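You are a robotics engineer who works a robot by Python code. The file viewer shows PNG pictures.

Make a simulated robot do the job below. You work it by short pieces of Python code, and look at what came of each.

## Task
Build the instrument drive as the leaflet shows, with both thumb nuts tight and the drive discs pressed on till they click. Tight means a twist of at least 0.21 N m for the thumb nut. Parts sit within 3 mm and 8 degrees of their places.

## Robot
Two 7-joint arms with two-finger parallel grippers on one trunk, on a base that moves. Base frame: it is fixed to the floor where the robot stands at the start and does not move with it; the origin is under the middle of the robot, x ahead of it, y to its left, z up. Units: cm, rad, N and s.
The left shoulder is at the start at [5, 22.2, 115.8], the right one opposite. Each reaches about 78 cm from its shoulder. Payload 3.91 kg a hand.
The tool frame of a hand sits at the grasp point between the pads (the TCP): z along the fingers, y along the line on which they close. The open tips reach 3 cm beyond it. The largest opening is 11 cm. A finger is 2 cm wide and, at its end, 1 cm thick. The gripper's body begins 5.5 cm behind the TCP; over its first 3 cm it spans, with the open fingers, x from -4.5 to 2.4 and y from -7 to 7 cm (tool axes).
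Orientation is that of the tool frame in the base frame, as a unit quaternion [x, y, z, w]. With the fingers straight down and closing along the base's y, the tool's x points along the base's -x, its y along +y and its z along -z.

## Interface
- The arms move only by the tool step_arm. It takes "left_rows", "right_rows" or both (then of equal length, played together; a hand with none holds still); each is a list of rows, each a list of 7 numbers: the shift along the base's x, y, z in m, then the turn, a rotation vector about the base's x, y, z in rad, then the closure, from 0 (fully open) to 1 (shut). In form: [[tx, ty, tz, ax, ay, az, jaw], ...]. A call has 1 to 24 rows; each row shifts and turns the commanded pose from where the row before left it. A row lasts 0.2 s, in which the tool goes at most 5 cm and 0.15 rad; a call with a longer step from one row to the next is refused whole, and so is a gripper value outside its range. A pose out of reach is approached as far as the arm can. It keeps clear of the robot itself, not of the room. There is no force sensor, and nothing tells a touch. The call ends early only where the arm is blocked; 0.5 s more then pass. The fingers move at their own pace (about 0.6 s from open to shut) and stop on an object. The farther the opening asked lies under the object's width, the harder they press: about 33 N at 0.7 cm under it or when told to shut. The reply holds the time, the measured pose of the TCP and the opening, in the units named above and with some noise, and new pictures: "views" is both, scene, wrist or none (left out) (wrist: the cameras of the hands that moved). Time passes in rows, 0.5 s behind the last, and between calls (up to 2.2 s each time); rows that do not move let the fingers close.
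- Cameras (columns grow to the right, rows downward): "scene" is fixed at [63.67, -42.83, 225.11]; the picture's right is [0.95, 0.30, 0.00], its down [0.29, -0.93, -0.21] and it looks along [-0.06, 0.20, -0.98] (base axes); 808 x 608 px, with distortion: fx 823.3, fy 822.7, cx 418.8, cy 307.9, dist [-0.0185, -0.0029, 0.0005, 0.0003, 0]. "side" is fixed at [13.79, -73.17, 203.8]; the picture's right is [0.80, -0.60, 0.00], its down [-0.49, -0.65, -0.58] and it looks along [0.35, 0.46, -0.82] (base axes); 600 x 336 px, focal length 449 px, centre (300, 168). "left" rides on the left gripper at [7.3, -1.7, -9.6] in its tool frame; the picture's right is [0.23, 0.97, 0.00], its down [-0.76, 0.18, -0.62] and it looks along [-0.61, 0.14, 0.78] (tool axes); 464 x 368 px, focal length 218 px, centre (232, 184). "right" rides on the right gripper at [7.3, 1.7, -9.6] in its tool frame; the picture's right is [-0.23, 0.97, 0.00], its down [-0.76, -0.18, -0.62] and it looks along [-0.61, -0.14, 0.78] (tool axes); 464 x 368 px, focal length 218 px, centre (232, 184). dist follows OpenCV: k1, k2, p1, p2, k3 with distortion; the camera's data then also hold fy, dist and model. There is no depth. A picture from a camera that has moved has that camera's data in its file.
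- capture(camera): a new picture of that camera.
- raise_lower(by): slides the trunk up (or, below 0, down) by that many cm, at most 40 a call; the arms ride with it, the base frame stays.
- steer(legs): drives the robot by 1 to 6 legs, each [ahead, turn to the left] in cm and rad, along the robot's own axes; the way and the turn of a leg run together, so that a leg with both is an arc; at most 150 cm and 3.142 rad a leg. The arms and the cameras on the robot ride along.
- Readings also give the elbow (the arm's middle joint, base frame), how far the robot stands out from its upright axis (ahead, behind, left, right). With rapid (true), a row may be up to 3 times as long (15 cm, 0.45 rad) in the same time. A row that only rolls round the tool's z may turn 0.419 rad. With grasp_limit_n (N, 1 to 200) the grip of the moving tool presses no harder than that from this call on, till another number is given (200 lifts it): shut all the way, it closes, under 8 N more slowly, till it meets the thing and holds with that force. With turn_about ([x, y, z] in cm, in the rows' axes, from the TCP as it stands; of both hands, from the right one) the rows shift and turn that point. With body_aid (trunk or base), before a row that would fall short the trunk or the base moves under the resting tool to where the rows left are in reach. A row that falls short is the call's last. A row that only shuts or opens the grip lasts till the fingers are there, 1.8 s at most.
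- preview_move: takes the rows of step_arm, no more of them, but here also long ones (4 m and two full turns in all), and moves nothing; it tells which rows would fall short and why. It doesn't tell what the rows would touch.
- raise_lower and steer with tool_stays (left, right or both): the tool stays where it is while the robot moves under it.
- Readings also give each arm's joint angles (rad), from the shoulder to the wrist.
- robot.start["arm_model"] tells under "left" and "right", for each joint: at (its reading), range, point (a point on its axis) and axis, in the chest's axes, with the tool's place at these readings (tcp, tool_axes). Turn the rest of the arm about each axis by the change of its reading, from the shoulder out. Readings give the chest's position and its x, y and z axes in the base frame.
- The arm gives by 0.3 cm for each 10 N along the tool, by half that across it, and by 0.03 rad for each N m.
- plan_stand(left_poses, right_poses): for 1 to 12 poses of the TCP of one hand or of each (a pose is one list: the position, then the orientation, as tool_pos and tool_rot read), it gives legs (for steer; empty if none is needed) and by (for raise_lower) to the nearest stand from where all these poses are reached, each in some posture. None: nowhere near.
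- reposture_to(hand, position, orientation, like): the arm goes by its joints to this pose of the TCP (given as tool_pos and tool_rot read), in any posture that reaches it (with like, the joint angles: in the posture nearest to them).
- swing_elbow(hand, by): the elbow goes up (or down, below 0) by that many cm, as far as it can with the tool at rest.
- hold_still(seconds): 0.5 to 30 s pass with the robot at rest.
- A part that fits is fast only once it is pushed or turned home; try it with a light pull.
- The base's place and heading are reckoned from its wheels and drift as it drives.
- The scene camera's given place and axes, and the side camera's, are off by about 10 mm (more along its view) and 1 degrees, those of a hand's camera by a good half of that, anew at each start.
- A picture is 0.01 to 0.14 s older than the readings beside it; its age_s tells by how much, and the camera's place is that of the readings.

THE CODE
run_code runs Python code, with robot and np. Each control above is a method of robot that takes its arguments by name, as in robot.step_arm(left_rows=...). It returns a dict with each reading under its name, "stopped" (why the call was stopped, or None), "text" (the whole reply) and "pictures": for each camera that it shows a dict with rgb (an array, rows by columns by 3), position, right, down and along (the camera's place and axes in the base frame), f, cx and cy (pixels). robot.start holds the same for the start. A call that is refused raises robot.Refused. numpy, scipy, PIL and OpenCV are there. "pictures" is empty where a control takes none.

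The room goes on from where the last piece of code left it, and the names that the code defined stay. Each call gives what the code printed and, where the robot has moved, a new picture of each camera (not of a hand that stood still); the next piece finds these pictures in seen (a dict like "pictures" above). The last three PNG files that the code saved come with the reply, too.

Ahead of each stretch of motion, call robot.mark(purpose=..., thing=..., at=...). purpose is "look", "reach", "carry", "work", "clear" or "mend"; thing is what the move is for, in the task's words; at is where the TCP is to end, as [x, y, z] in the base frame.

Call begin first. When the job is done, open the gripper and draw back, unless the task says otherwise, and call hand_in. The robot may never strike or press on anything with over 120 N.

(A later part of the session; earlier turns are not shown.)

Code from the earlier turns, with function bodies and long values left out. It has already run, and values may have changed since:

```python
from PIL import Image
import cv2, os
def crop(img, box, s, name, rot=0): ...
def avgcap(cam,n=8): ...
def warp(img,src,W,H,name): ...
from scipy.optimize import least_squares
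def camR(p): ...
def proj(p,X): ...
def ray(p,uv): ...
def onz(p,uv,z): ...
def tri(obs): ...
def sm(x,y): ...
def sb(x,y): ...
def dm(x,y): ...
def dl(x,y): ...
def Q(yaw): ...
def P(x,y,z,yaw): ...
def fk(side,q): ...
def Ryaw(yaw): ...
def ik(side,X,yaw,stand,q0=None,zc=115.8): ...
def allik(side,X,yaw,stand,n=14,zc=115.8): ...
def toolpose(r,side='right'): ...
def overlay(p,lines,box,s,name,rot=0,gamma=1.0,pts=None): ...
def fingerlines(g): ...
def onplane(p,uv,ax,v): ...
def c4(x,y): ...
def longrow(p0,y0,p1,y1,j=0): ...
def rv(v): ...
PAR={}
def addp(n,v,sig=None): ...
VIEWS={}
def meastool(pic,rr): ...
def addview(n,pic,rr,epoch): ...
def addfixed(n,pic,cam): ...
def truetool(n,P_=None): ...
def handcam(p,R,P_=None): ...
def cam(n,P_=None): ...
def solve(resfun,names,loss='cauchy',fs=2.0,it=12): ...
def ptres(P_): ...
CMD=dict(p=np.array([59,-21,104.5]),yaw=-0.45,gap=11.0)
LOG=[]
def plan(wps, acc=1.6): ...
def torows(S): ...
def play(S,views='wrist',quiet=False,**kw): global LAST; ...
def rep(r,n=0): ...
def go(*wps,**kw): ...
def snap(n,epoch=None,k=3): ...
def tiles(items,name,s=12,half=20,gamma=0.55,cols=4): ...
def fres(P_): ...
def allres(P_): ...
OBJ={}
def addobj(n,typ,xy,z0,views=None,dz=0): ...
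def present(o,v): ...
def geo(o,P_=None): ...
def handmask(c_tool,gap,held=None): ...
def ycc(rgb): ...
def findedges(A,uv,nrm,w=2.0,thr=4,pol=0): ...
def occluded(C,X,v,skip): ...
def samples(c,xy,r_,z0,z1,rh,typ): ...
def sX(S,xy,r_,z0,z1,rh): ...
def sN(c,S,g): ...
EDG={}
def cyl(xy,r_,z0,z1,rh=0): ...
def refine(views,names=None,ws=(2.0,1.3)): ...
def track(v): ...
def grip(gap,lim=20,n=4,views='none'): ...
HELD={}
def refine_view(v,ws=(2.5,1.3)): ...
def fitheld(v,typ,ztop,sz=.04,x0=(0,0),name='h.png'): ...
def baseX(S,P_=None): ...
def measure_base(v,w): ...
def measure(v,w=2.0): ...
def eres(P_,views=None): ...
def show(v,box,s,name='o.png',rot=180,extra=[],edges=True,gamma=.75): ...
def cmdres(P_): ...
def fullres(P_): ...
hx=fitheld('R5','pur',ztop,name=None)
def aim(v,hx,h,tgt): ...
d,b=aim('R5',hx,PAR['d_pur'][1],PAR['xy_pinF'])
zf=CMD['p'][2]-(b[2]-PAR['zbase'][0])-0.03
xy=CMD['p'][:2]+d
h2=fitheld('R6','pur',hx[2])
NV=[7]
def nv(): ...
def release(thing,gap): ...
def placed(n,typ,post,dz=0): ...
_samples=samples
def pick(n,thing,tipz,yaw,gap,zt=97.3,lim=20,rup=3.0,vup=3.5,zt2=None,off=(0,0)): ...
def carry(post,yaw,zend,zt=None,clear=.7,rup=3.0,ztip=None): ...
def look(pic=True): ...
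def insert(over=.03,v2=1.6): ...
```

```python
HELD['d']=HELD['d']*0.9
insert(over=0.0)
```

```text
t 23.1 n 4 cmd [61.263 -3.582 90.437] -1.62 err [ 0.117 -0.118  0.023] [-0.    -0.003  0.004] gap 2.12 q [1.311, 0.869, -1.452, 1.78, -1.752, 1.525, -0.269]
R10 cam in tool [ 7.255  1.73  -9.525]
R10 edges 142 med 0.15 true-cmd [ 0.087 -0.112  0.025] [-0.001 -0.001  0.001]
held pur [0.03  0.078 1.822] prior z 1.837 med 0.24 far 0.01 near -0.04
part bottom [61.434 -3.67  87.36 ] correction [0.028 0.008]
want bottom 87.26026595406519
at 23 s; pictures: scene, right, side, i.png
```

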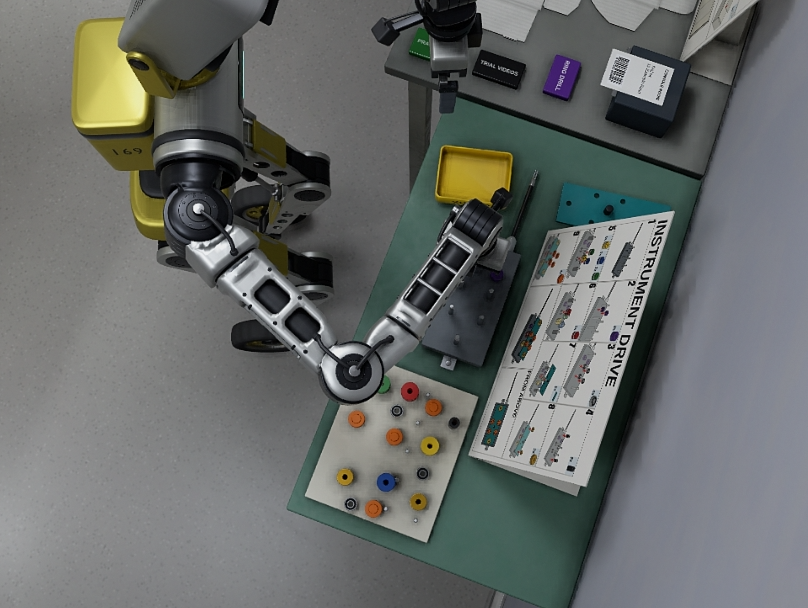

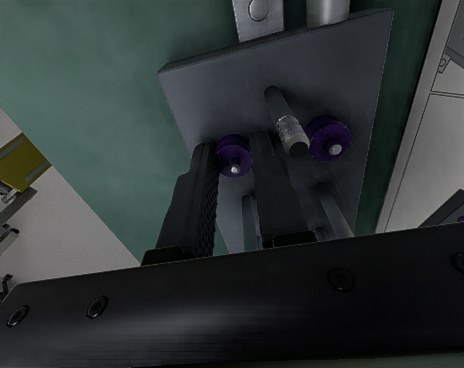

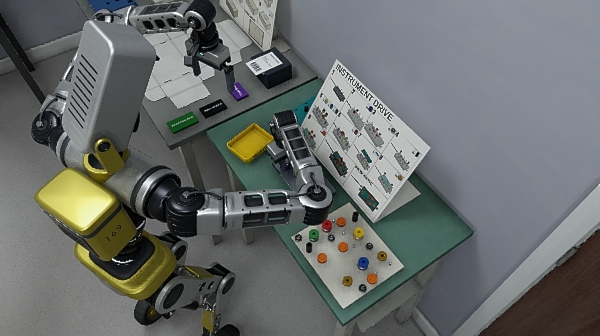

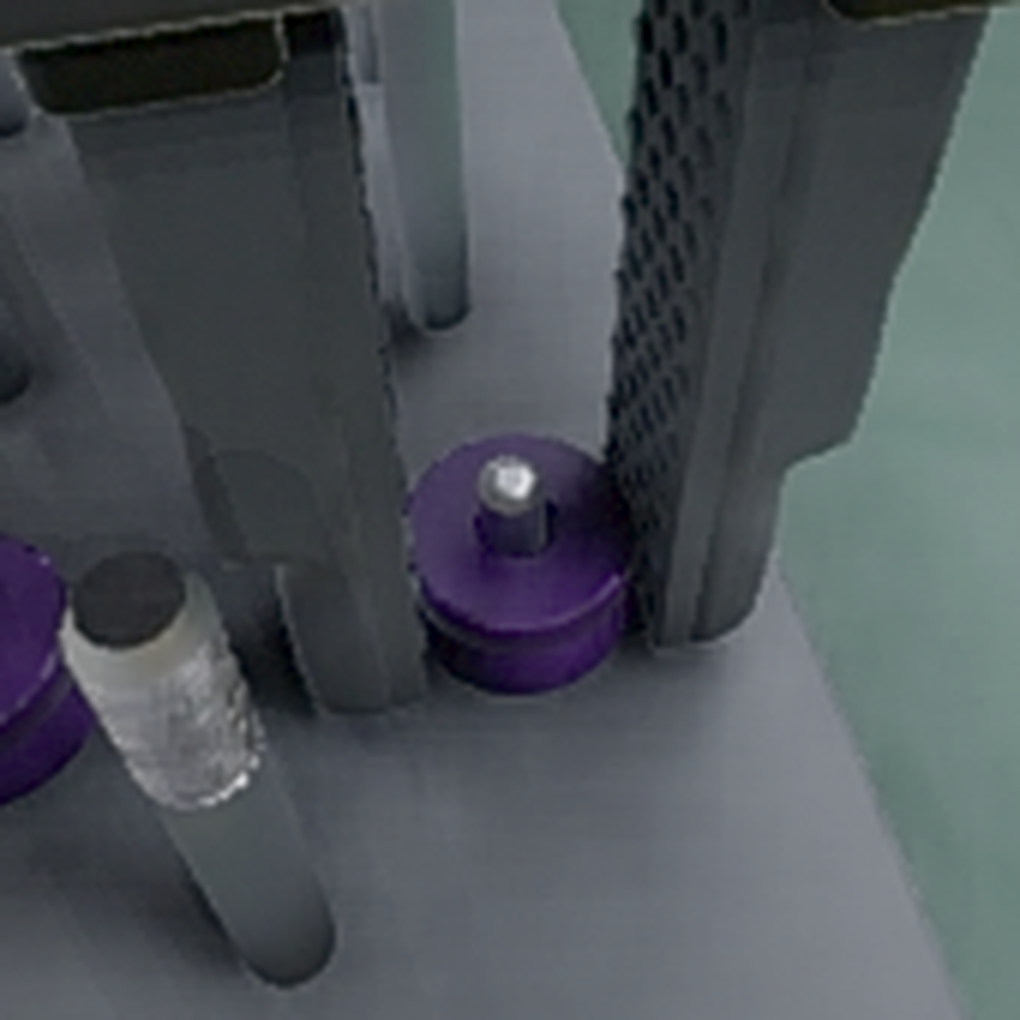

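```python
def clearance(xy,yaw,gap,tipz,skip=(),view=None):
    ax=np.array([-np.sin(yaw),np.cos(yaw)]); ac=np.array([np.cos(yaw),np.sin(yaw)]); best=(9,None)
    for o,O in OBJ.items():
        if o in skip or O['gone'] is not None: continue
        c,r_,z0,z1,_=geo(o); r_+=.03
        if z1<tipz-.25: continue
        th=1.1 if z1<tipz+2.6 else 1.55
        d=c-xy; a=abs(d@ax); b=abs(d@ac)
        m=np.hypot(max(gap/2-a,a-gap/2-th,0),max(b-1,0))-r_
        if m<best[0]: best=(round(m,2),o)
    return best
PAR['d_peg'][1]=1.1
for n,gap,tz in [('b1',3.1,86),('b2',3.1,86),('b3',3.1,86),('b4',3.1,86),('sp1',2.9,87.6),('sp2',2.9,87.6),('yellow',4,86.8),('blue',4,86.8),('green',4,86.8),('red',4,86.8)]:
    print(n,PAR['xy_'+n],[(y,*clearance(PAR['xy_'+n],y,gap,tz,[n])) for y in (-2.2,-1.9,-1.62,-1.3,-.9,-.5)].__repr__().replace('np.float64',''))
def objtiles(items,name,s=14,half=16):
    ims=[]
    for v,o in items:
        c=cam(v); g=geo(o); u=proj(c,np.r_[g[0],g[3]])[0].astype(int); x0,y0=max(u[0]-half,0),max(u[1]-half,0)
        ims.append(overlay(c,cyl(*g)[1:],(x0,y0,x0+2*half,y0+2*half),s,'tmp.jpg',0,.7))
    W=2*half*s; o=Image.new('RGB',(W*4,W*int(np.ceil(len(ims)/4))))
    for i,im in enumerate(ims): o.paste(im,((i%4)*W,(i//4)*W))
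    o.save(name)
objtiles([('S0','b1'),('S0','b2'),('S0','b3'),('S0','b4'),('R2','b1'),('R2','b2'),('R3','b3'),('R2','b4'),('R3','b1'),('R3','b2'),('R7','b4'),('R7','nut1')],'t.png')
```

```text
b1 [ 49.538 -25.395] [(-2.2, (0.35), 'green'), (-1.9, (0.22), 'green'), (-1.62, (0.28), 'green'), (-1.3, (0.91), 'green'), (-0.9, (1.78), 'green'), (-0.5, (0.94), 'sp1')]
b2 [ 57.166 -31.308] [(-2.2, (0.65), 'd3'), (-1.9, (0.84), 'green'), (-1.62, (0.91), 'g1'), (-1.3, (0.69), 'red'), (-0.9, (-0.27), 'red'), (-0.5, (-0.46), 'red')]
b3 [ 64.239 -39.909] [(-2.2, (1.03), 'nut2'), (-1.9, (1.3), 'g2'), (-1.62, (1.49), 'g3'), (-1.3, (1.35), 'g3'), (-0.9, (1.21), 'yellow'), (-0.5, (0.38), 'yellow')]
b4 [ 54.373 -48.   ] [(-2.2, (0.07), 'd4'), (-1.9, (-0.41), 'd4'), (-1.62, (-0.26), 'd4'), (-1.3, (-0.31), 'd4'), (-0.9, (-0.13), 'd4'), (-0.5, (0.82), 'd4')]
sp1 [ 49.694 -30.258] [(-2.2, (1.56), 'green'), (-1.9, (0.93), 'green'), (-1.62, (0.33), 'green'), (-1.3, (0.11), 'green'), (-0.9, (0.27), 'green'), (-0.5, (0.14), 'green')]
sp2 [ 66.789 -30.6  ] [(-2.2, (3.01), 'yellow'), (-1.9, (2.86), 'yellow'), (-1.62, (2.34), 'yellow'), (-1.3, (1.61), 'yellow'), (-0.9, (1.21), 'yellow'), (-0.5, (1.4), 'yellow')]
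yellow [ 64.049 -35.313] [(-2.2, (0.85), 'g1'), (-1.9, (0.91), 'g1'), (-1.62, (0.7), 'g2'), (-1.3, (0.27), 'g2'), (-0.9, (0.33), 'g2'), (-0.5, (0.61), 'b3')]
blue [ 58.906 -43.069] [(-2.2, (1.11), 'g3'), (-1.9, (0.6), 'g3'), (-1.62, (0.23), 'g3'), (-1.3, (0.0), 'g3'), (-0.9, (-0.04), 'g3'), (-0.5, (0.08), 'd4')]
green [ 53.311 -27.868] [(-2.2, (0.4), 'b1'), (-1.9, (0.2), 'red'), (-1.62, (0.33), 'red'), (-1.3, (0.19), 'sp1'), (-0.9, (0.33), 'sp1'), (-0.5, (0.37), 'sp1')]
red [ 58.255 -27.696] [(-2.2, (0.05), 'd2'), (-1.9, (0.16), 'g0'), (-1.62, (-0.33), 'g0'), (-1.3, (-0.33), 'g0'), (-0.9, (0.14), 'g0'), (-0.5, (-0.41), 'b2')]
at 23 s; pictures: t.png
```

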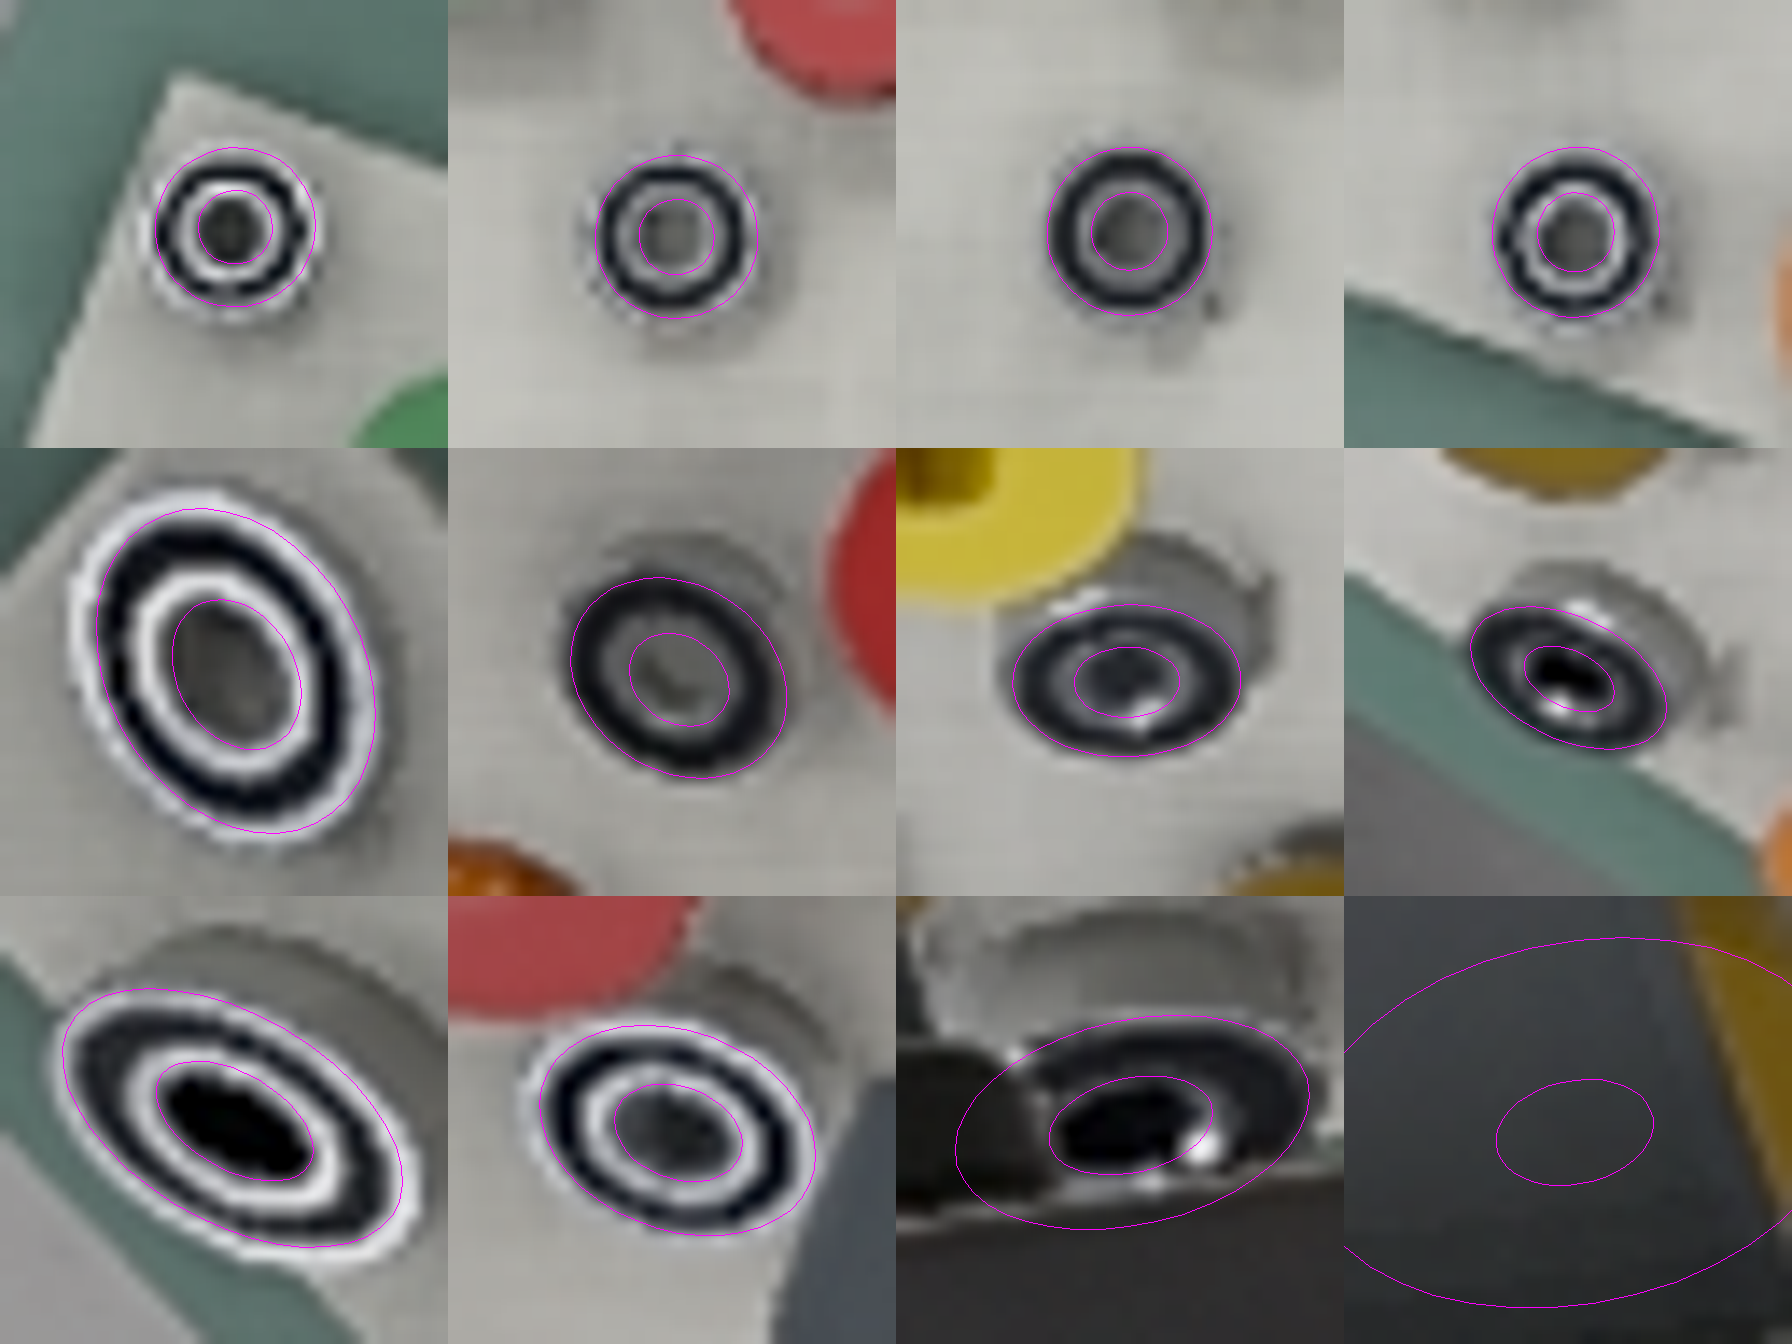

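```python
def samples(c,xy,r_,z0,z1,rh,typ):
    if typ!='brg': return _samples(c,xy,r_,z0,z1,rh,typ)
    ppc=c['f']/max((np.r_[xy,z1]-c['position'])@np.array(c['along']),1); n=max(8,int(6.28*rh*ppc/1.3))
    return np.array([(a,1,1,0) for a in np.arange(n)*2*np.pi/n],float)
def _measure(v,w=2.0):
    c=cam(v); V=VIEWS[v]; A=ycc(c['rgb']); H,W=A.shape[:2]; out=[]
    mk=handmask(handcam(np.zeros(3),np.eye(3)),V['gap'],V.get('held')) if V['kind']=='right' else V.get('mask',np.zeros((H,W),np.uint8))
    if V.get('mask2') is not None: mk=mk|V['mask2']
    for o in OBJ:
        if not present(o,v) or OBJ[o]['typ']=='peg' or OBJ[o].get('nofit') is True: continue
        g=geo(o); C=np.array(c['position']); typ=OBJ[o]['typ']
        if (np.r_[g[0],g[3]]-C)@np.array(c['along'])<4: continue
        S=samples(c,*g,typ)
        if not len(S): continue
        X,uv,n=sN(c,S,g)
        ok=(uv[:,0]>4)&(uv[:,0]<W-4)&(uv[:,1]>4)&(uv[:,1]<H-4)
        ok[ok]&=mk[uv[ok,1].astype(int),uv[ok,0].astype(int)]==0
        ok&=~occluded(C,X,v,o)
        if ok.sum()<3: continue
        S,uv,n=S[ok],uv[ok],n[ok]; m,gd,st=findedges(A,uv,n,min(w,1.6) if typ=='brg' else w,thr=2.5,pol=-1 if typ=='brg' else 0)
        if gd.sum()>=3: out.append((o,S[gd],m[gd],n[gd]))
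    EDG[v]=out
OBJ['pinF']['nofit']=False
addp('d_brg',[1.09,.76,.63],[.01,.1,.05])
for v in ('R6','R9','R10'): EDG.pop(v,None); VIEWS[v]['load']=True
sd=refine(['S0','R0','R1','R2','R3','R4','R5','R7','R8'],ws=(1.6,1.3))
for n in PAR:
    if n in('he','zmat','zbase','base') or n[:2] in('d_',) or n[:4] in('xy_s','xy_b'): print(n,PAR[n],sd[n])
def fitheld(v,typ,ztop,sz=.04,x0=(0,0),name='h.png'):
    c=handcam(np.zeros(3),np.eye(3)); c['rgb']=VIEWS[v]['pic']['rgb']; A=ycc(c['rgb']); r_,h,rh=PAR['d_'+typ]
    x=np.array([*x0,ztop],float); S=[]; pol=[]
    if typ=='brg':
        for a in np.arange(0,360,8): S.append((np.radians(a),1,1,0)); pol.append(-1)
    else:
        for a in np.arange(-45,45.1,4): S.append((np.radians(a+192),1,0,0)); pol.append(0)
        if typ!='nut':
            for a in np.arange(-35,35.1,4): S.append((np.radians(a+8),0,0,0)); pol.append(0)
    if typ in('cap','pur','sp','nut'):
        for a in np.arange(0,360,15): S.append((np.radians(a),1,1,0)); pol.append(1)
    S=np.array(S,float); pol=np.array(pol)
    G=lambda x:(x[:2],r_,x[2]+h,x[2],rh)
    for w in ((2.5,1.8,1.3) if typ=='brg' else (3.5,2.0,1.3)):
        X,uv,n=sN(c,S,G(x)); m=uv.copy(); gd=np.zeros(len(S),bool)
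        for p_ in set(pol): k=pol==p_; m[k],gd[k],_=findedges(A,uv[k],n[k],w,thr=1.5,pol=p_)
        f=lambda y:np.r_[(((proj(c,sX(S,*G(y)))-m)*n).sum(1)+y[3]*(S[:,2]>0))[gd]/.5,(y[2]-ztop)/sz,y[3]/.5,(y[1]-.025)/.015]
        s=least_squares(f,np.r_[x,0],loss='cauchy'); x=s.x[:3]
    res=((proj(c,sX(S,*G(x)))-m)*n).sum(1)+s.x[3]*(S[:,2]>0)
    print('held',typ,x,'prior z',round(ztop,3),'med',np.median(np.abs(res[gd])).round(2),'n',gd.sum(),'of',len(gd))
    if name: overlay(c,cyl(*G(x)),(187,100,287,215),7,name,180,.6,pts=m[gd])
    return x
release('purple roller',3.2); placed('P_pur2','pur','pinN')
pick('b1','bearing',86.0,-1.25,3.2)
```

```text
he [-0.746 -0.192  1.161  0.006  0.005 -0.005] [0.033 0.017 0.066 0.001 0.001 0.001]
zmat [85.907] [0.072]
zbase [87.285] [0.072]
d_cap [1.477 2.508 0.448] [0.003 0.007 0.003]
d_pur [1.084 1.271 0.349] [0.006 0.022 0.008]
d_sp [0.864 3.51  0.468] [0.003 0.009 0.005]
d_nut [1.327 1.352 0.381] [0.014 0.041 0.021]
d_disc [1.38  1.084 0.7  ] [0.003 0.011 0.2  ]
d_brg [1.09  0.734 0.614] [0.01  0.018 0.007]
d_sh [0.386 5.149 0.   ] [0.003 0.4   0.2  ]
d_stud [0.394 5.698 0.   ] [0.004 0.4   0.2  ]
d_pin [0.291 2.101 0.   ] [0.006 0.4   0.2  ]
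d_peg [0.3 0.9 0. ] [0.2 0.4 0.2]
xy_blue [ 58.952 -43.069] [0.033 0.042]
xy_sp1 [ 49.715 -30.273] [0.027 0.035]
xy_sp2 [ 66.81  -30.576] [0.024 0.035]
xy_shNL [61.158 -7.879] [0.027 0.036]
xy_shFL [66.358 -8.145] [0.026 0.035]
xy_shNR [ 60.892 -12.654] [0.026 0.033]
xy_shFR [ 66.081 -12.945] [0.027 0.033]
xy_studL [64.15 -1.03] [0.031 0.038]
xy_studR [ 63.247 -17.377] [0.028 0.033]
xy_b1 [ 49.49  -25.474] [0.03  0.037]
xy_b2 [ 57.115 -31.319] [0.03  0.039]
xy_b3 [ 64.265 -39.919] [0.04 0.05]
xy_b4 [ 54.443 -48.094] [0.051 0.061]
base [63.7   -9.22  -0.056  5.46  10.438 -0.125] [0.025 0.033 0.001 0.01  0.013 0.025]
t 27.1 n 14 cmd [ 49.49  -25.474  89.   ] -1.25 err [ 0.13   0.114 -0.2  ] [0.001 0.004 0.   ] gap 2.02 q [1.199, 1.749, -1.555, 2.29, -1.754, 1.269, -0.97]
R11 cam in tool [ 7.225  1.746 -9.742]
R11 edges 207 med 0.1 true-cmd [ 0.135 -0.019 -0.102] [ 0.     0.004 -0.   ]
held brg [0.038 0.016 2.251] prior z 2.257 med 0.06 n 45 of 45
at 27 s; pictures: scene, right, side, g.png
```

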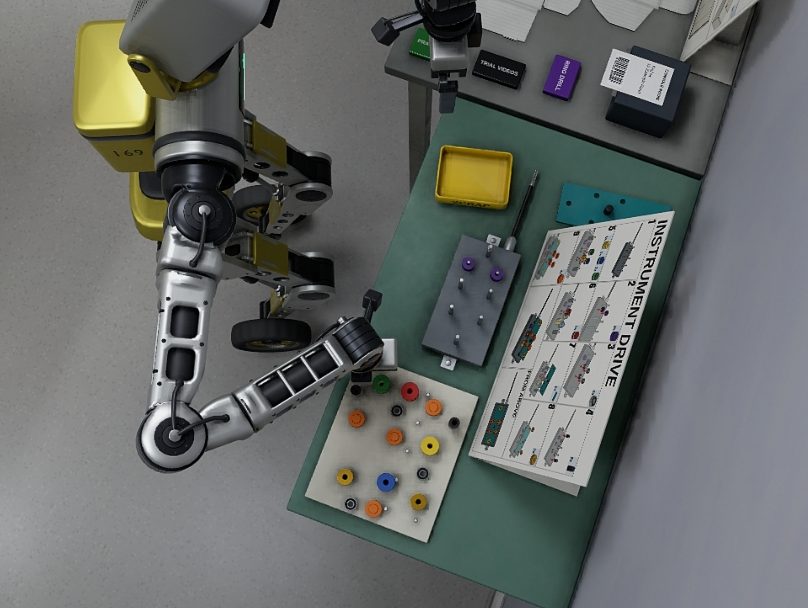

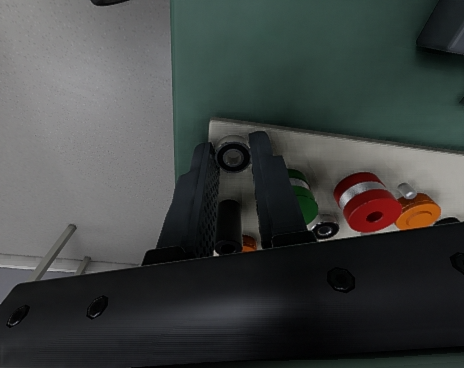

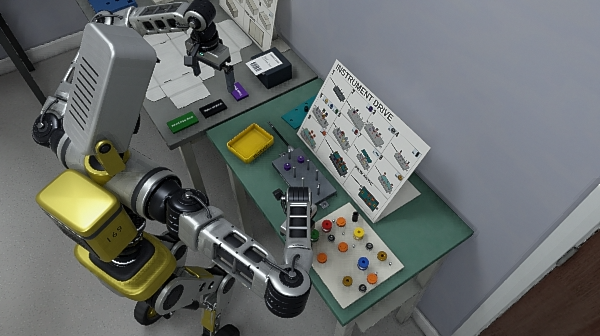

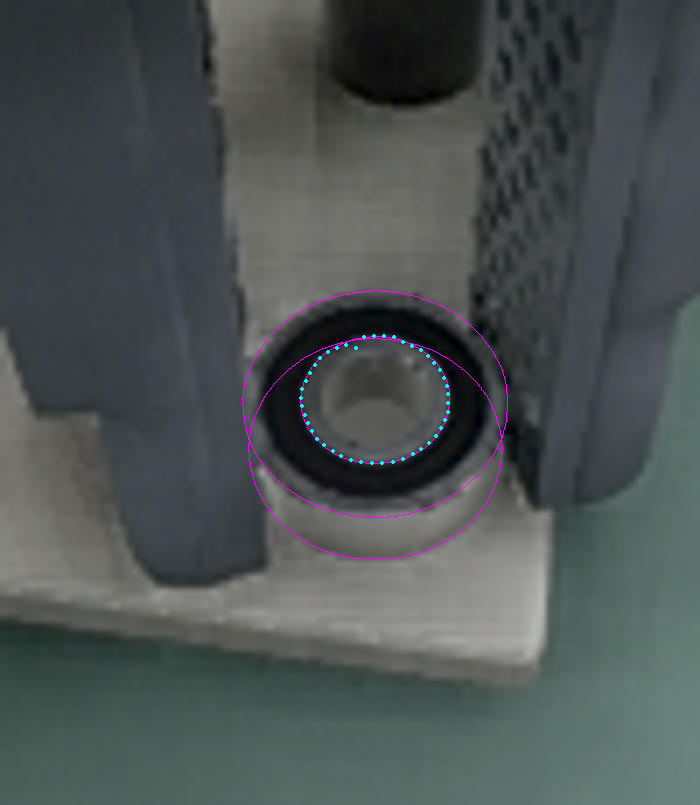

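```python
carry('shFL',-1.62,PAR['zbase'][0],clear=.8)
```

```text
t 29.7 n 10 cmd [66.341 -8.182 96.219] -1.62 err [ 0.009  0.262 -0.109] [ 0.001 -0.001 -0.002] gap 2.01 q [1.424, 0.932, -1.393, 1.632, -1.655, 1.634, -0.48]
R12 cam in tool [ 7.107  1.655 -9.697]
R12 edges 168 med 0.11 true-cmd [-0.004  0.064 -0.064] [ 0.002 -0.001 -0.001]
held brg [0.031 0.019 2.253] prior z 2.257 med 0.09 n 44 of 45
part bottom [66.361 -8.082 93.168] correction [-0.003 -0.063]
at 30 s; pictures: scene, right, side, h.png, o1.png
```

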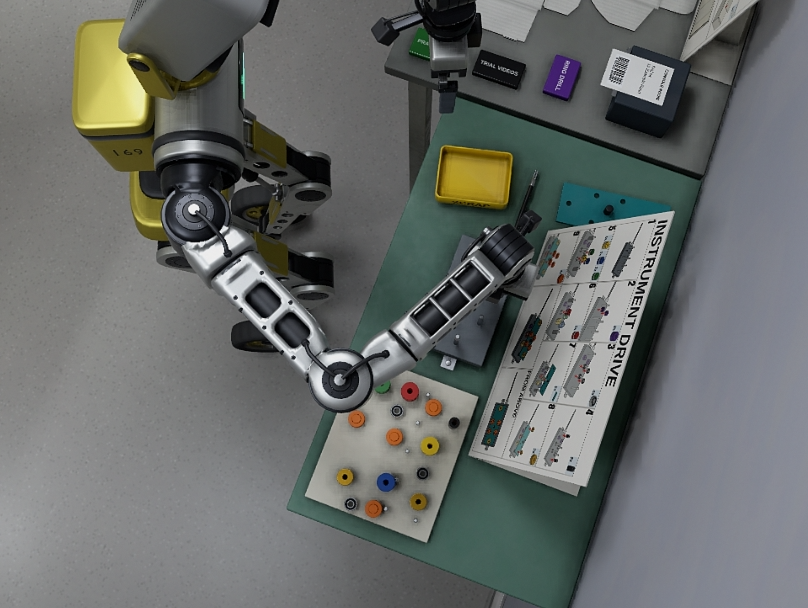

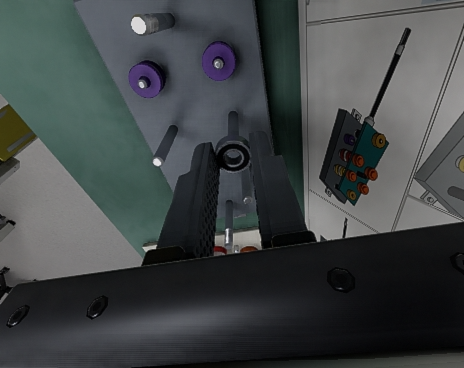

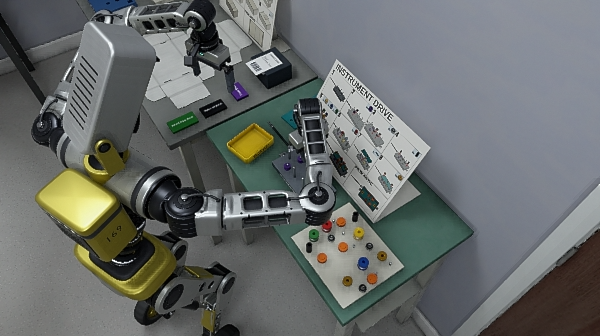

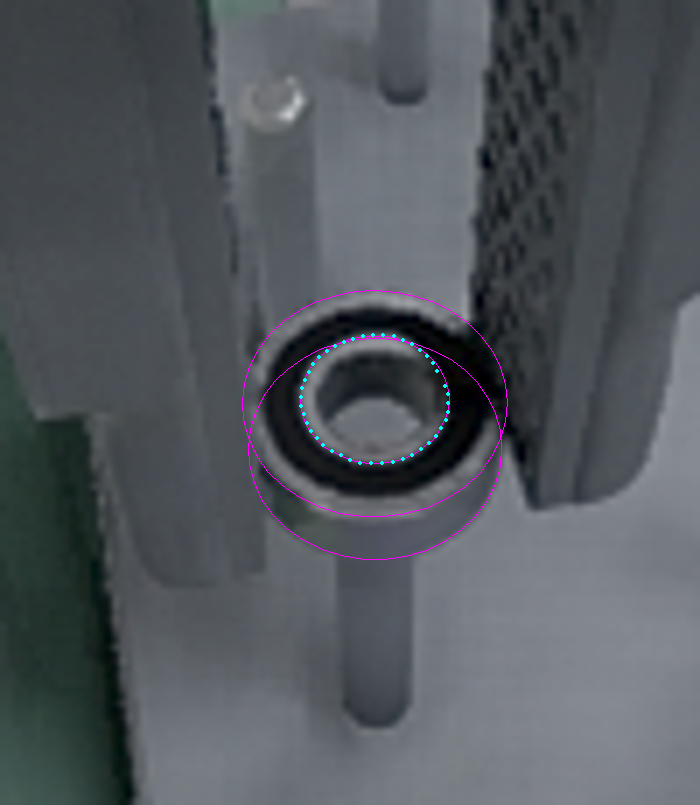

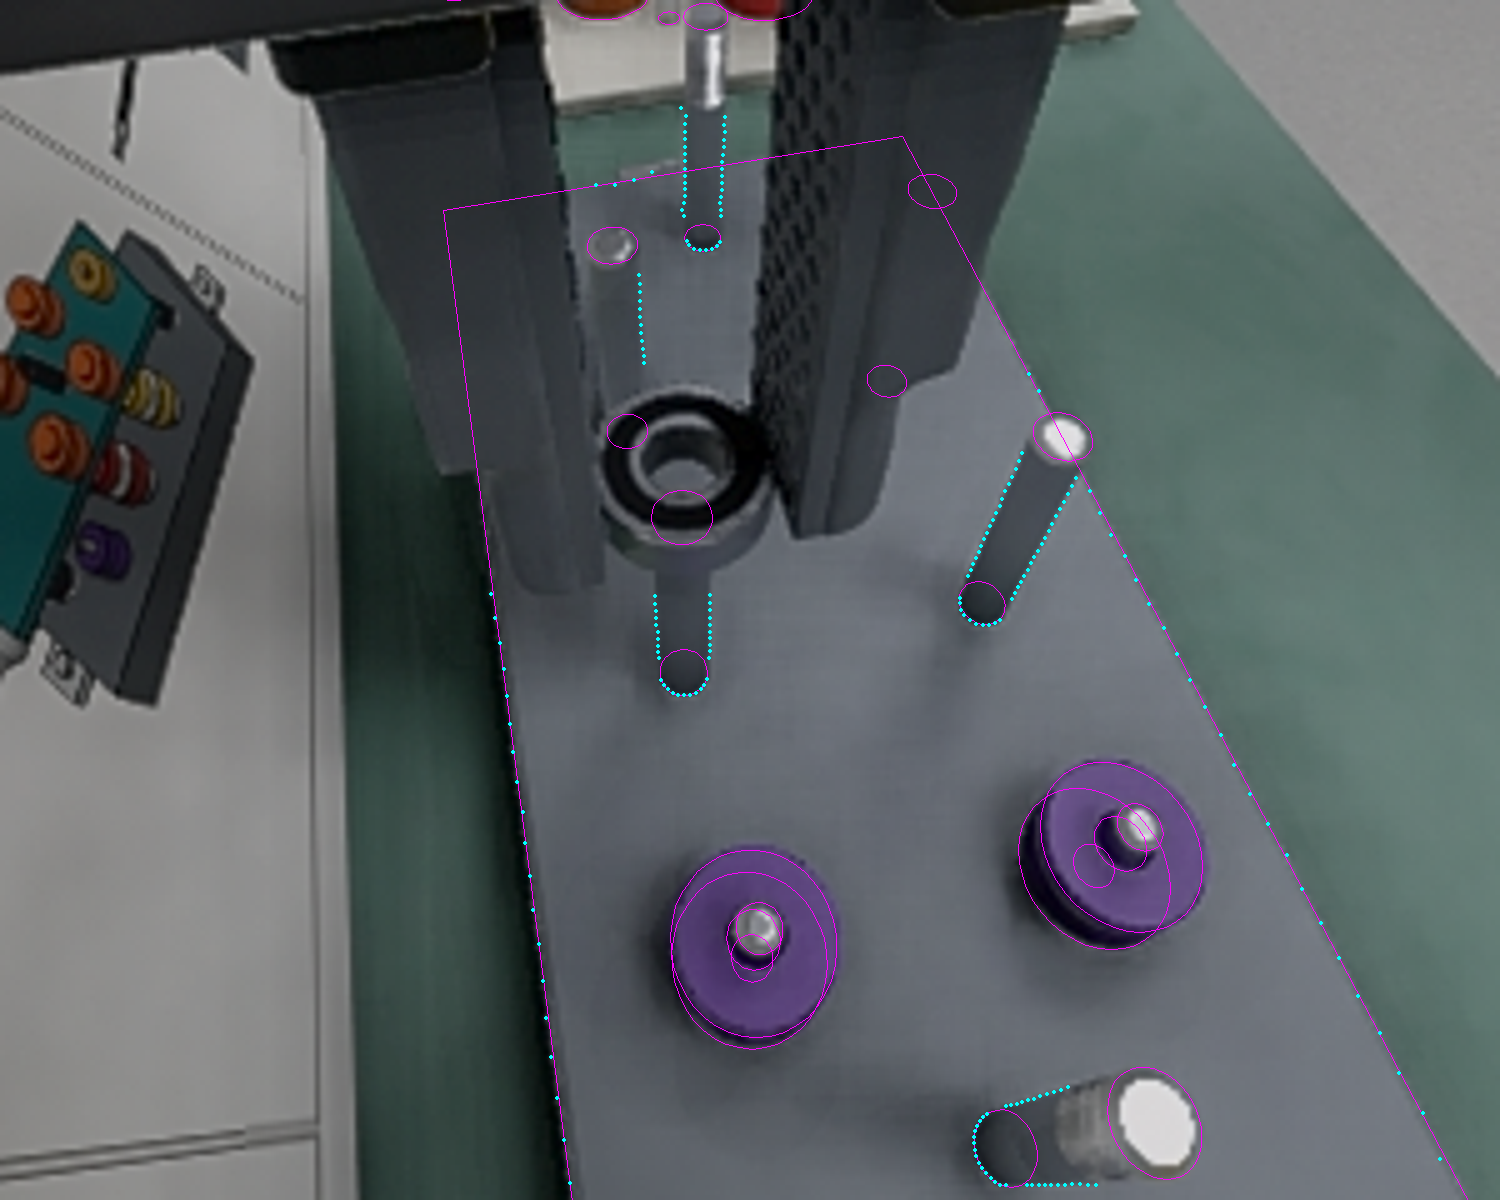

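```python
def insert2(over=0.0,v2=1.8,first=.9,tol=.3):
    d,b=HELD['d']*.9,HELD['b']; z0=CMD['p'][2]; zf=z0-(b[2]-HELD['zend'])-over; xy=CMD['p'][:2]+d
    zin=z0-(b[2]-HELD['ztip'])
    r=go(dict(p=(*xy,max(zin+.3,z0-.5)),v=.6),dict(z=zin-first,v=.6))
    v=nv(); snap(v,k=1); x=HELD['x']; VIEWS[v]['held']=(HELD['r'],x[2],x[2]+HELD['h']); VIEWS[v]['load']=True; refine_view(v)
    h2=fitheld(v,HELD['typ'],x[2],x0=x[:2],name='h.png'); dd,bb=aim(v,h2,HELD['h'],PAR['xy_'+HELD['post']])
    assert track(v)[0][2]<tol and np.linalg.norm(dd)<.25, 'not entered'
    go(dict(z=zf,v=v2)); check()
def check():
    v=nv(); snap(v); x=HELD['x']; VIEWS[v]['held']=(HELD['r'],x[2],x[2]+HELD['h']); VIEWS[v]['load']=True; refine_view(v)
    h2=fitheld(v,HELD['typ'],x[2],x0=x[:2],name=None); HELD['end']=aim(v,h2,HELD['h'],PAR['xy_'+HELD['post']]); print('want bottom',round(HELD['zend'],2))
    crop((255*(VIEWS[v]['pic']['rgb']/255.)**.6).astype(np.uint8),(150,80,320,250),5,'i.png',180)
insert2(over=-.05)
```

```text
t 30.7 n 3 cmd [66.338 -8.239 94.585] -1.62 err [ 0.062  0.039 -0.015] [-0.    -0.003  0.001] gap 2.01 q [1.395, 0.935, -1.403, 1.632, -1.674, 1.602, -0.485]
R13 cam in tool [ 7.293  1.558 -9.575]
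R13 edges 189 med 0.12 true-cmd [-0.036  0.004 -0.   ] [ 0.001 -0.001  0.001]
held brg [0.034 0.022 2.252] prior z 2.253 med 0.1 n 45 of 45
part bottom [66.327 -8.199 91.599] correction [0.031 0.055]
t 31.6 n 3 cmd [66.338 -8.239 90.386] -1.62 err [-0.018  0.179  0.014] [-0.    -0.003  0.001] gap 2.01 q [1.319, 0.923, -1.429, 1.607, -1.724, 1.513, -0.492]
R14 cam in tool [ 7.171  1.745 -9.715]
R14 edges 242 med 0.13 true-cmd [0.007 0.075 0.058] [ 0.001 -0.001  0.001]
held brg [0.037 0.02  2.25 ] prior z 2.253 med 0.07 n 33 of 45
part bottom [66.37  -8.124 87.46 ] correction [-0.012 -0.021]
want bottom 87.28
at 32 s; pictures: scene, right, side, h.png, i.png
```

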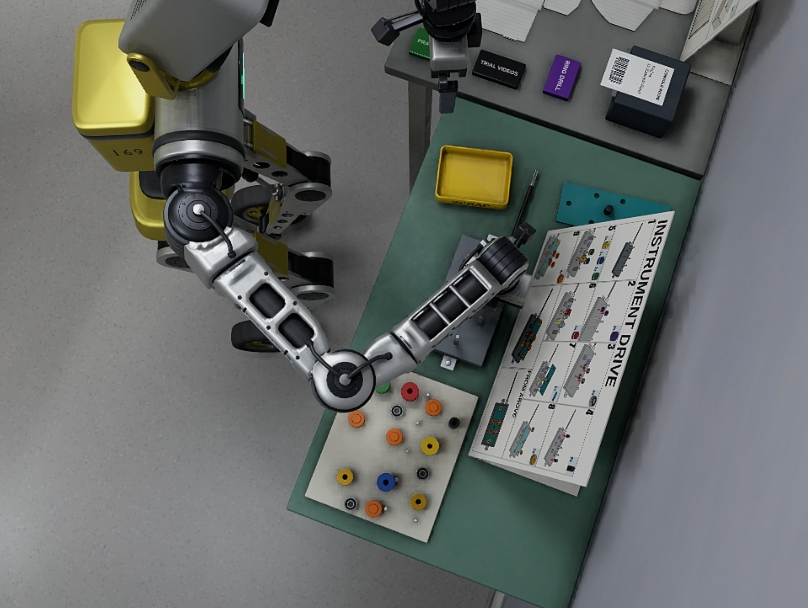

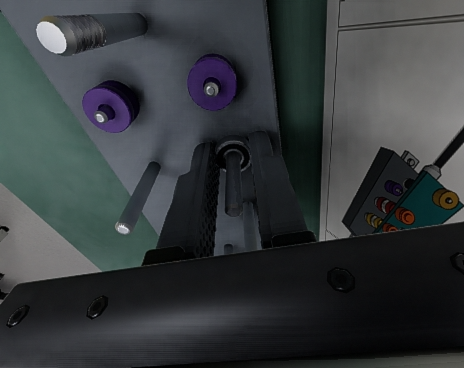

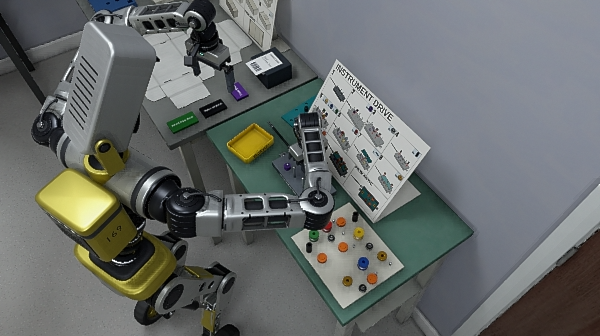

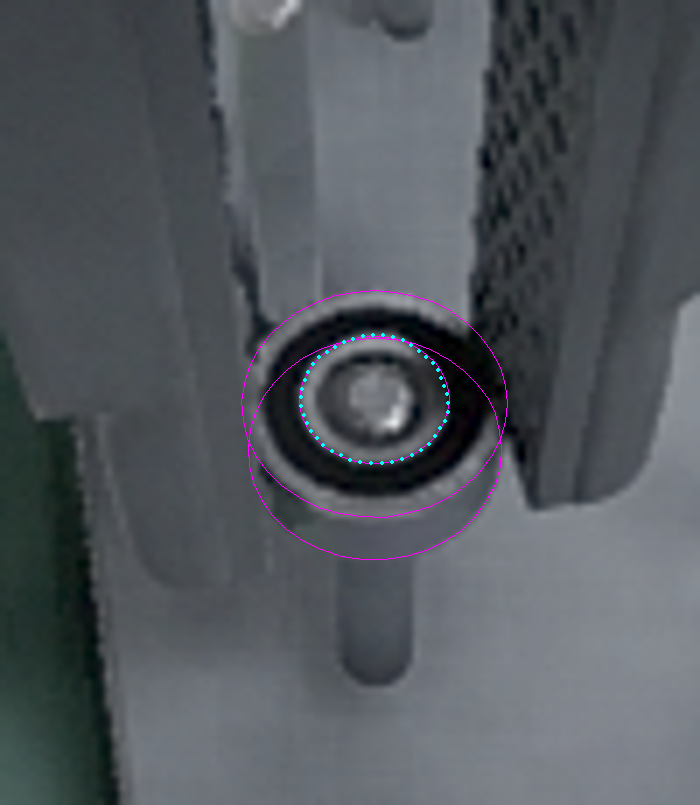

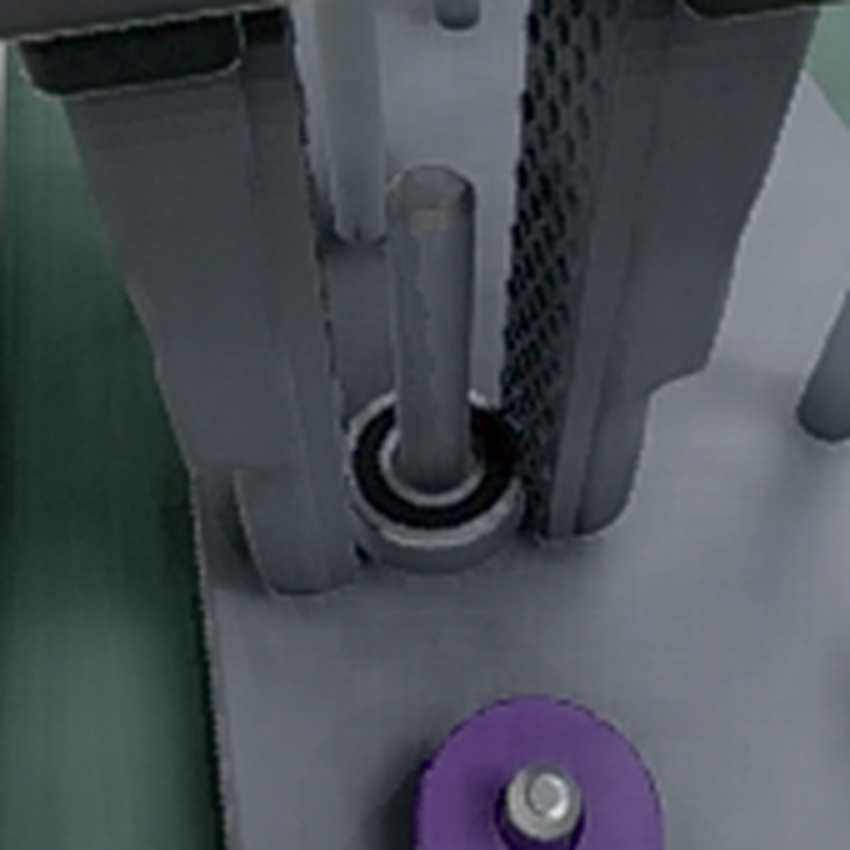

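```python
def montage(names,out='m.png',H=520):
    ims=[Image.open(n) for n in names if os.path.exists(n)]; ims=[i.resize((int(i.width*H/i.height),H),Image.LANCZOS) for i in ims]
    o=Image.new('RGB',(sum(i.width for i in ims),H)); x=0
    for i in ims: o.paste(i,(x,0)); x+=i.width
    for n in names:
        if os.path.exists(n): os.remove(n)
    o.save(out)
def insert(over=0.0,v2=1.8):
    d,b=HELD['d']*.9,HELD['b']; z0=CMD['p'][2]; zf=z0-(b[2]-HELD['zend'])-over; xy=CMD['p'][:2]+d
    zin=z0-(b[2]-HELD['ztip'])
    assert np.linalg.norm(d)<.35
    go(dict(p=(*xy,max(zin+.3,z0-.5)),v=.5),dict(z=zin-.6,v=.55),dict(z=zf,v=v2)); check()
release('bearing',3.2); placed('P_b1','brg','shFL')
pick('b2','bearing',86.08,-1.62,3.2)
assert 1.9<LAST['right_finger_gap']<2.3
carry('shNL',-1.62,PAR['zbase'][0],clear=.8)
assert abs(HELD['x'][0])<.3
insert(over=0.0)
montage(['g.png','h.png','o1.png','i.png'])
```

```text
t 35.7 n 14 cmd [ 57.115 -31.319  89.08 ] -1.62 err [ 0.025 -0.101 -0.05 ] [-0.    -0.003  0.001] gap 2.06 q [1.213, 1.682, -1.503, 1.925, -1.635, 1.285, -0.916]
R15 cam in tool [ 7.212  1.973 -9.604]
R15 edges 944 med 0.19 true-cmd [ 0.153 -0.161 -0.043] [ 0.    -0.001  0.   ]
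held brg [0.163 0.022 2.395] prior z 2.397 med 0.09 n 45 of 45
t 38.2 n 10 cmd [61.128 -8.04  96.363] -1.62 err [ 0.102  0.09  -0.073] [-0.    -0.003  0.001] gap 2.05 q [1.419, 1.016, -1.398, 1.866, -1.637, 1.634, -0.328]
R16 cam in tool [ 7.176  1.844 -9.514]
R16 edges 110 med 0.14 true-cmd [ 0.098  0.002 -0.121] [ 0.001 -0.003  0.   ]
held brg [0.163 0.022 2.395] prior z 2.397 med 0.09 n 45 of 45
part bottom [61.265 -7.874 93.114] correction [-0.107 -0.005]
t 39.7 n 6 cmd [61.032 -8.045 90.534] -1.62 err [ 0.118  0.015 -0.164] [ 0.003 -0.003 -0.002] gap 2.05 q [1.306, 1.012, -1.445, 1.854, -1.735, 1.51, -0.332]
R17 cam in tool [ 7.186  1.565 -9.895]
R17 edges 153 med 0.19 true-cmd [ 0.074 -0.039 -0.001] [ 0.002 -0.002 -0.004]
held brg [0.167 0.023 2.395] prior z 2.395 med 0.1 n 36 of 45
part bottom [61.145 -7.911 87.404] correction [0.013 0.032]
want bottom 87.28
at 40 s; pictures: scene, right, side
```

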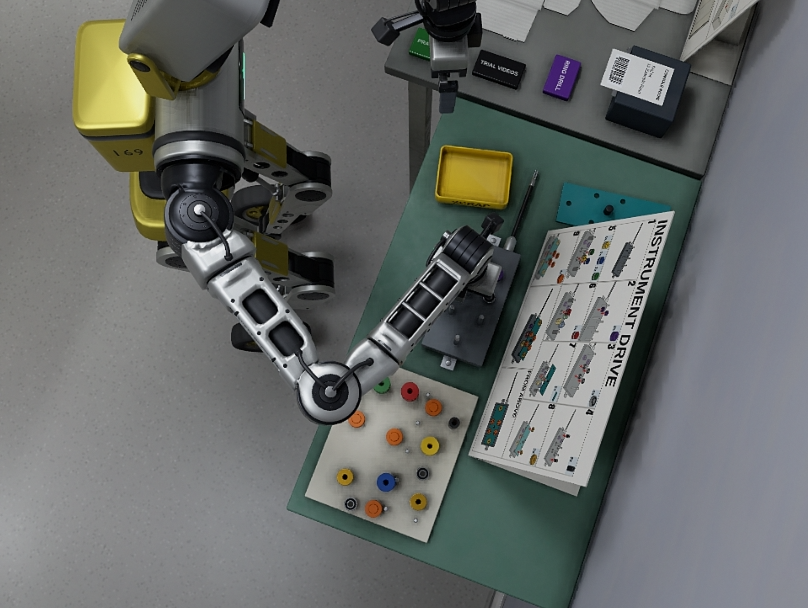

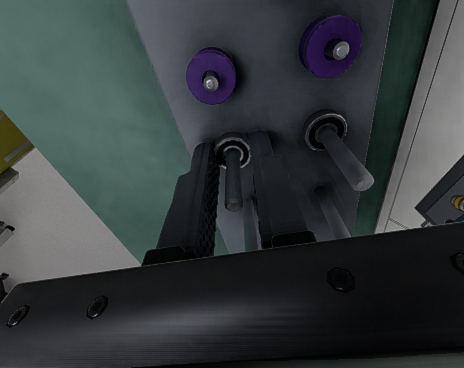

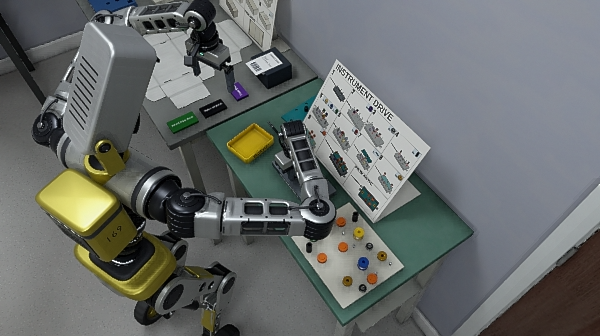

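```python
_overlay=overlay; _crop=crop
TMP={'g.png','h.png','o1.png','i.png'}
def overlay(p,lines,box,s,name,*a,**k): return _overlay(p,lines,box,s,name[:-3]+'bmp' if name in TMP else name,*a,**k)
def crop(img,box,s,name,rot=0): return _crop(img,box,s,name[:-3]+'bmp' if name in TMP else name,rot)
def montage(names=('g','h','o1','i'),out='m.png',H=480):
    ims=[Image.open(n+'.bmp') for n in names if os.path.exists(n+'.bmp')]; ims=[i.resize((int(i.width*H/i.height),H),Image.LANCZOS) for i in ims]
    o=Image.new('RGB',(sum(i.width for i in ims),H)); x=0
    for i in ims: o.paste(i,(x,0)); x+=i.width
    o.save(out)
def seat(v,o):
    O=OBJ[o]; nf=O.get('nofit'); O['nofit']=False; dz0=O['dz']; xy0=PAR['xy_'+o].copy(); keep=EDG.get(v); c=cam(v)
    for w in (2.5,1.3):
        _measure(v,w); E=[e for e in EDG[v] if e[0]==o]
        if not E: print(o,'not seen'); break
        _,S,m,n=E[0]
        def f(y):
            g=list(geo(o)); g[0]=xy0+y[:2]; g[2]+=dz0+y[2]-O['dz']; g[3]+=dz0+y[2]-O['dz']
            return np.r_[((proj(c,sX(S,*g))-m)*n).sum(1)/.5,y[:2]/.03]
        s=least_squares(f,np.zeros(3),loss='cauchy'); PAR['xy_'+o]=xy0+s.x[:2]; O['dz']=dz0+s.x[2]
    else: print('seat',o,'in',v,'off',s.x,'n',len(S))
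    O['nofit']=nf; O['dz']=dz0; PAR['xy_'+o]=xy0
    if keep is not None: EDG[v]=keep
seat('R17','P_b1'); seat('R17','P_pur1'); seat('R17','P_pur2'); seat('R14','P_pur2')
release('bearing',3.2); placed('P_b2','brg','shNL')
pick('b3','bearing',86.08,-1.62,3.2)
assert 1.9<LAST['right_finger_gap']<2.3
carry('shFR',-1.62,PAR['zbase'][0],clear=.8)
assert abs(HELD['x'][0])<.3
seat(HELD['v'],'P_b1'); seat(HELD['v'],'P_b2')
insert(over=0.0)
montage()
```

```text
seat P_b1 in R17 off [ 0.072 -0.109 -0.172] n 37
seat P_pur1 in R17 off [-0.066 -0.023  0.079] n 119
seat P_pur2 in R17 off [-0.027  0.01   0.13 ] n 100
seat P_pur2 in R14 off [0.03  0.013 0.183] n 109
t 44.2 n 15 cmd [ 64.265 -39.919  89.08 ] -1.62 err [ 0.085 -0.041 -0.22 ] [ 0.003 -0.003  0.001] gap 2.08 q [1.154, 1.557, -1.407, 1.433, -1.539, 1.316, -1.299]
R18 cam in tool [ 7.171  1.786 -9.764]
R18 edges 466 med 0.17 true-cmd [ 0.1   -0.07  -0.123] [ 0.003 -0.002  0.002]
held brg [-0.007  0.026  2.319] prior z 2.317 med 0.05 n 44 of 45
t 47.0 n 11 cmd [ 66.055 -12.937  96.287] -1.62 err [0.145 0.137 0.173] [ 0.     0.    -0.002] gap 2.08 q [1.354, 1.056, -1.29, 1.676, -1.665, 1.674, -0.569]
R19 cam in tool [ 7.17   1.587 -9.48 ]
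R19 edges 162 med 0.1 true-cmd [0.081 0.06  0.074] [0.001 0.001 0.   ]
held brg [-0.003  0.027  2.319] prior z 2.317 med 0.07 n 40 of 45
part bottom [ 66.16  -12.879  93.307] correction [-0.079 -0.066]
seat P_b1 in R19 off [-0.016  0.004 -0.007] n 29
seat P_b2 in R19 off [-0.004 -0.031  0.062] n 29
t 48.5 n 6 cmd [ 65.984 -12.996  90.264] -1.62 err [-0.024  0.076  0.026] [ 0.001 -0.001 -0.002] gap 2.07 q [1.239, 1.054, -1.332, 1.66, -1.735, 1.534, -0.579]
R20 cam in tool [ 7.228  1.879 -9.747]
R20 edges 225 med 0.13 true-cmd [ 0.028 -0.068  0.092] [ 0.001  0.001 -0.   ]
held brg [0.075 0.022 2.317] prior z 2.319 med 0.09 n 34 of 45
part bottom [ 66.036 -12.986  87.305] correction [0.045 0.042]
want bottom 87.28
at 49 s; pictures: scene, right, side, m.png
```

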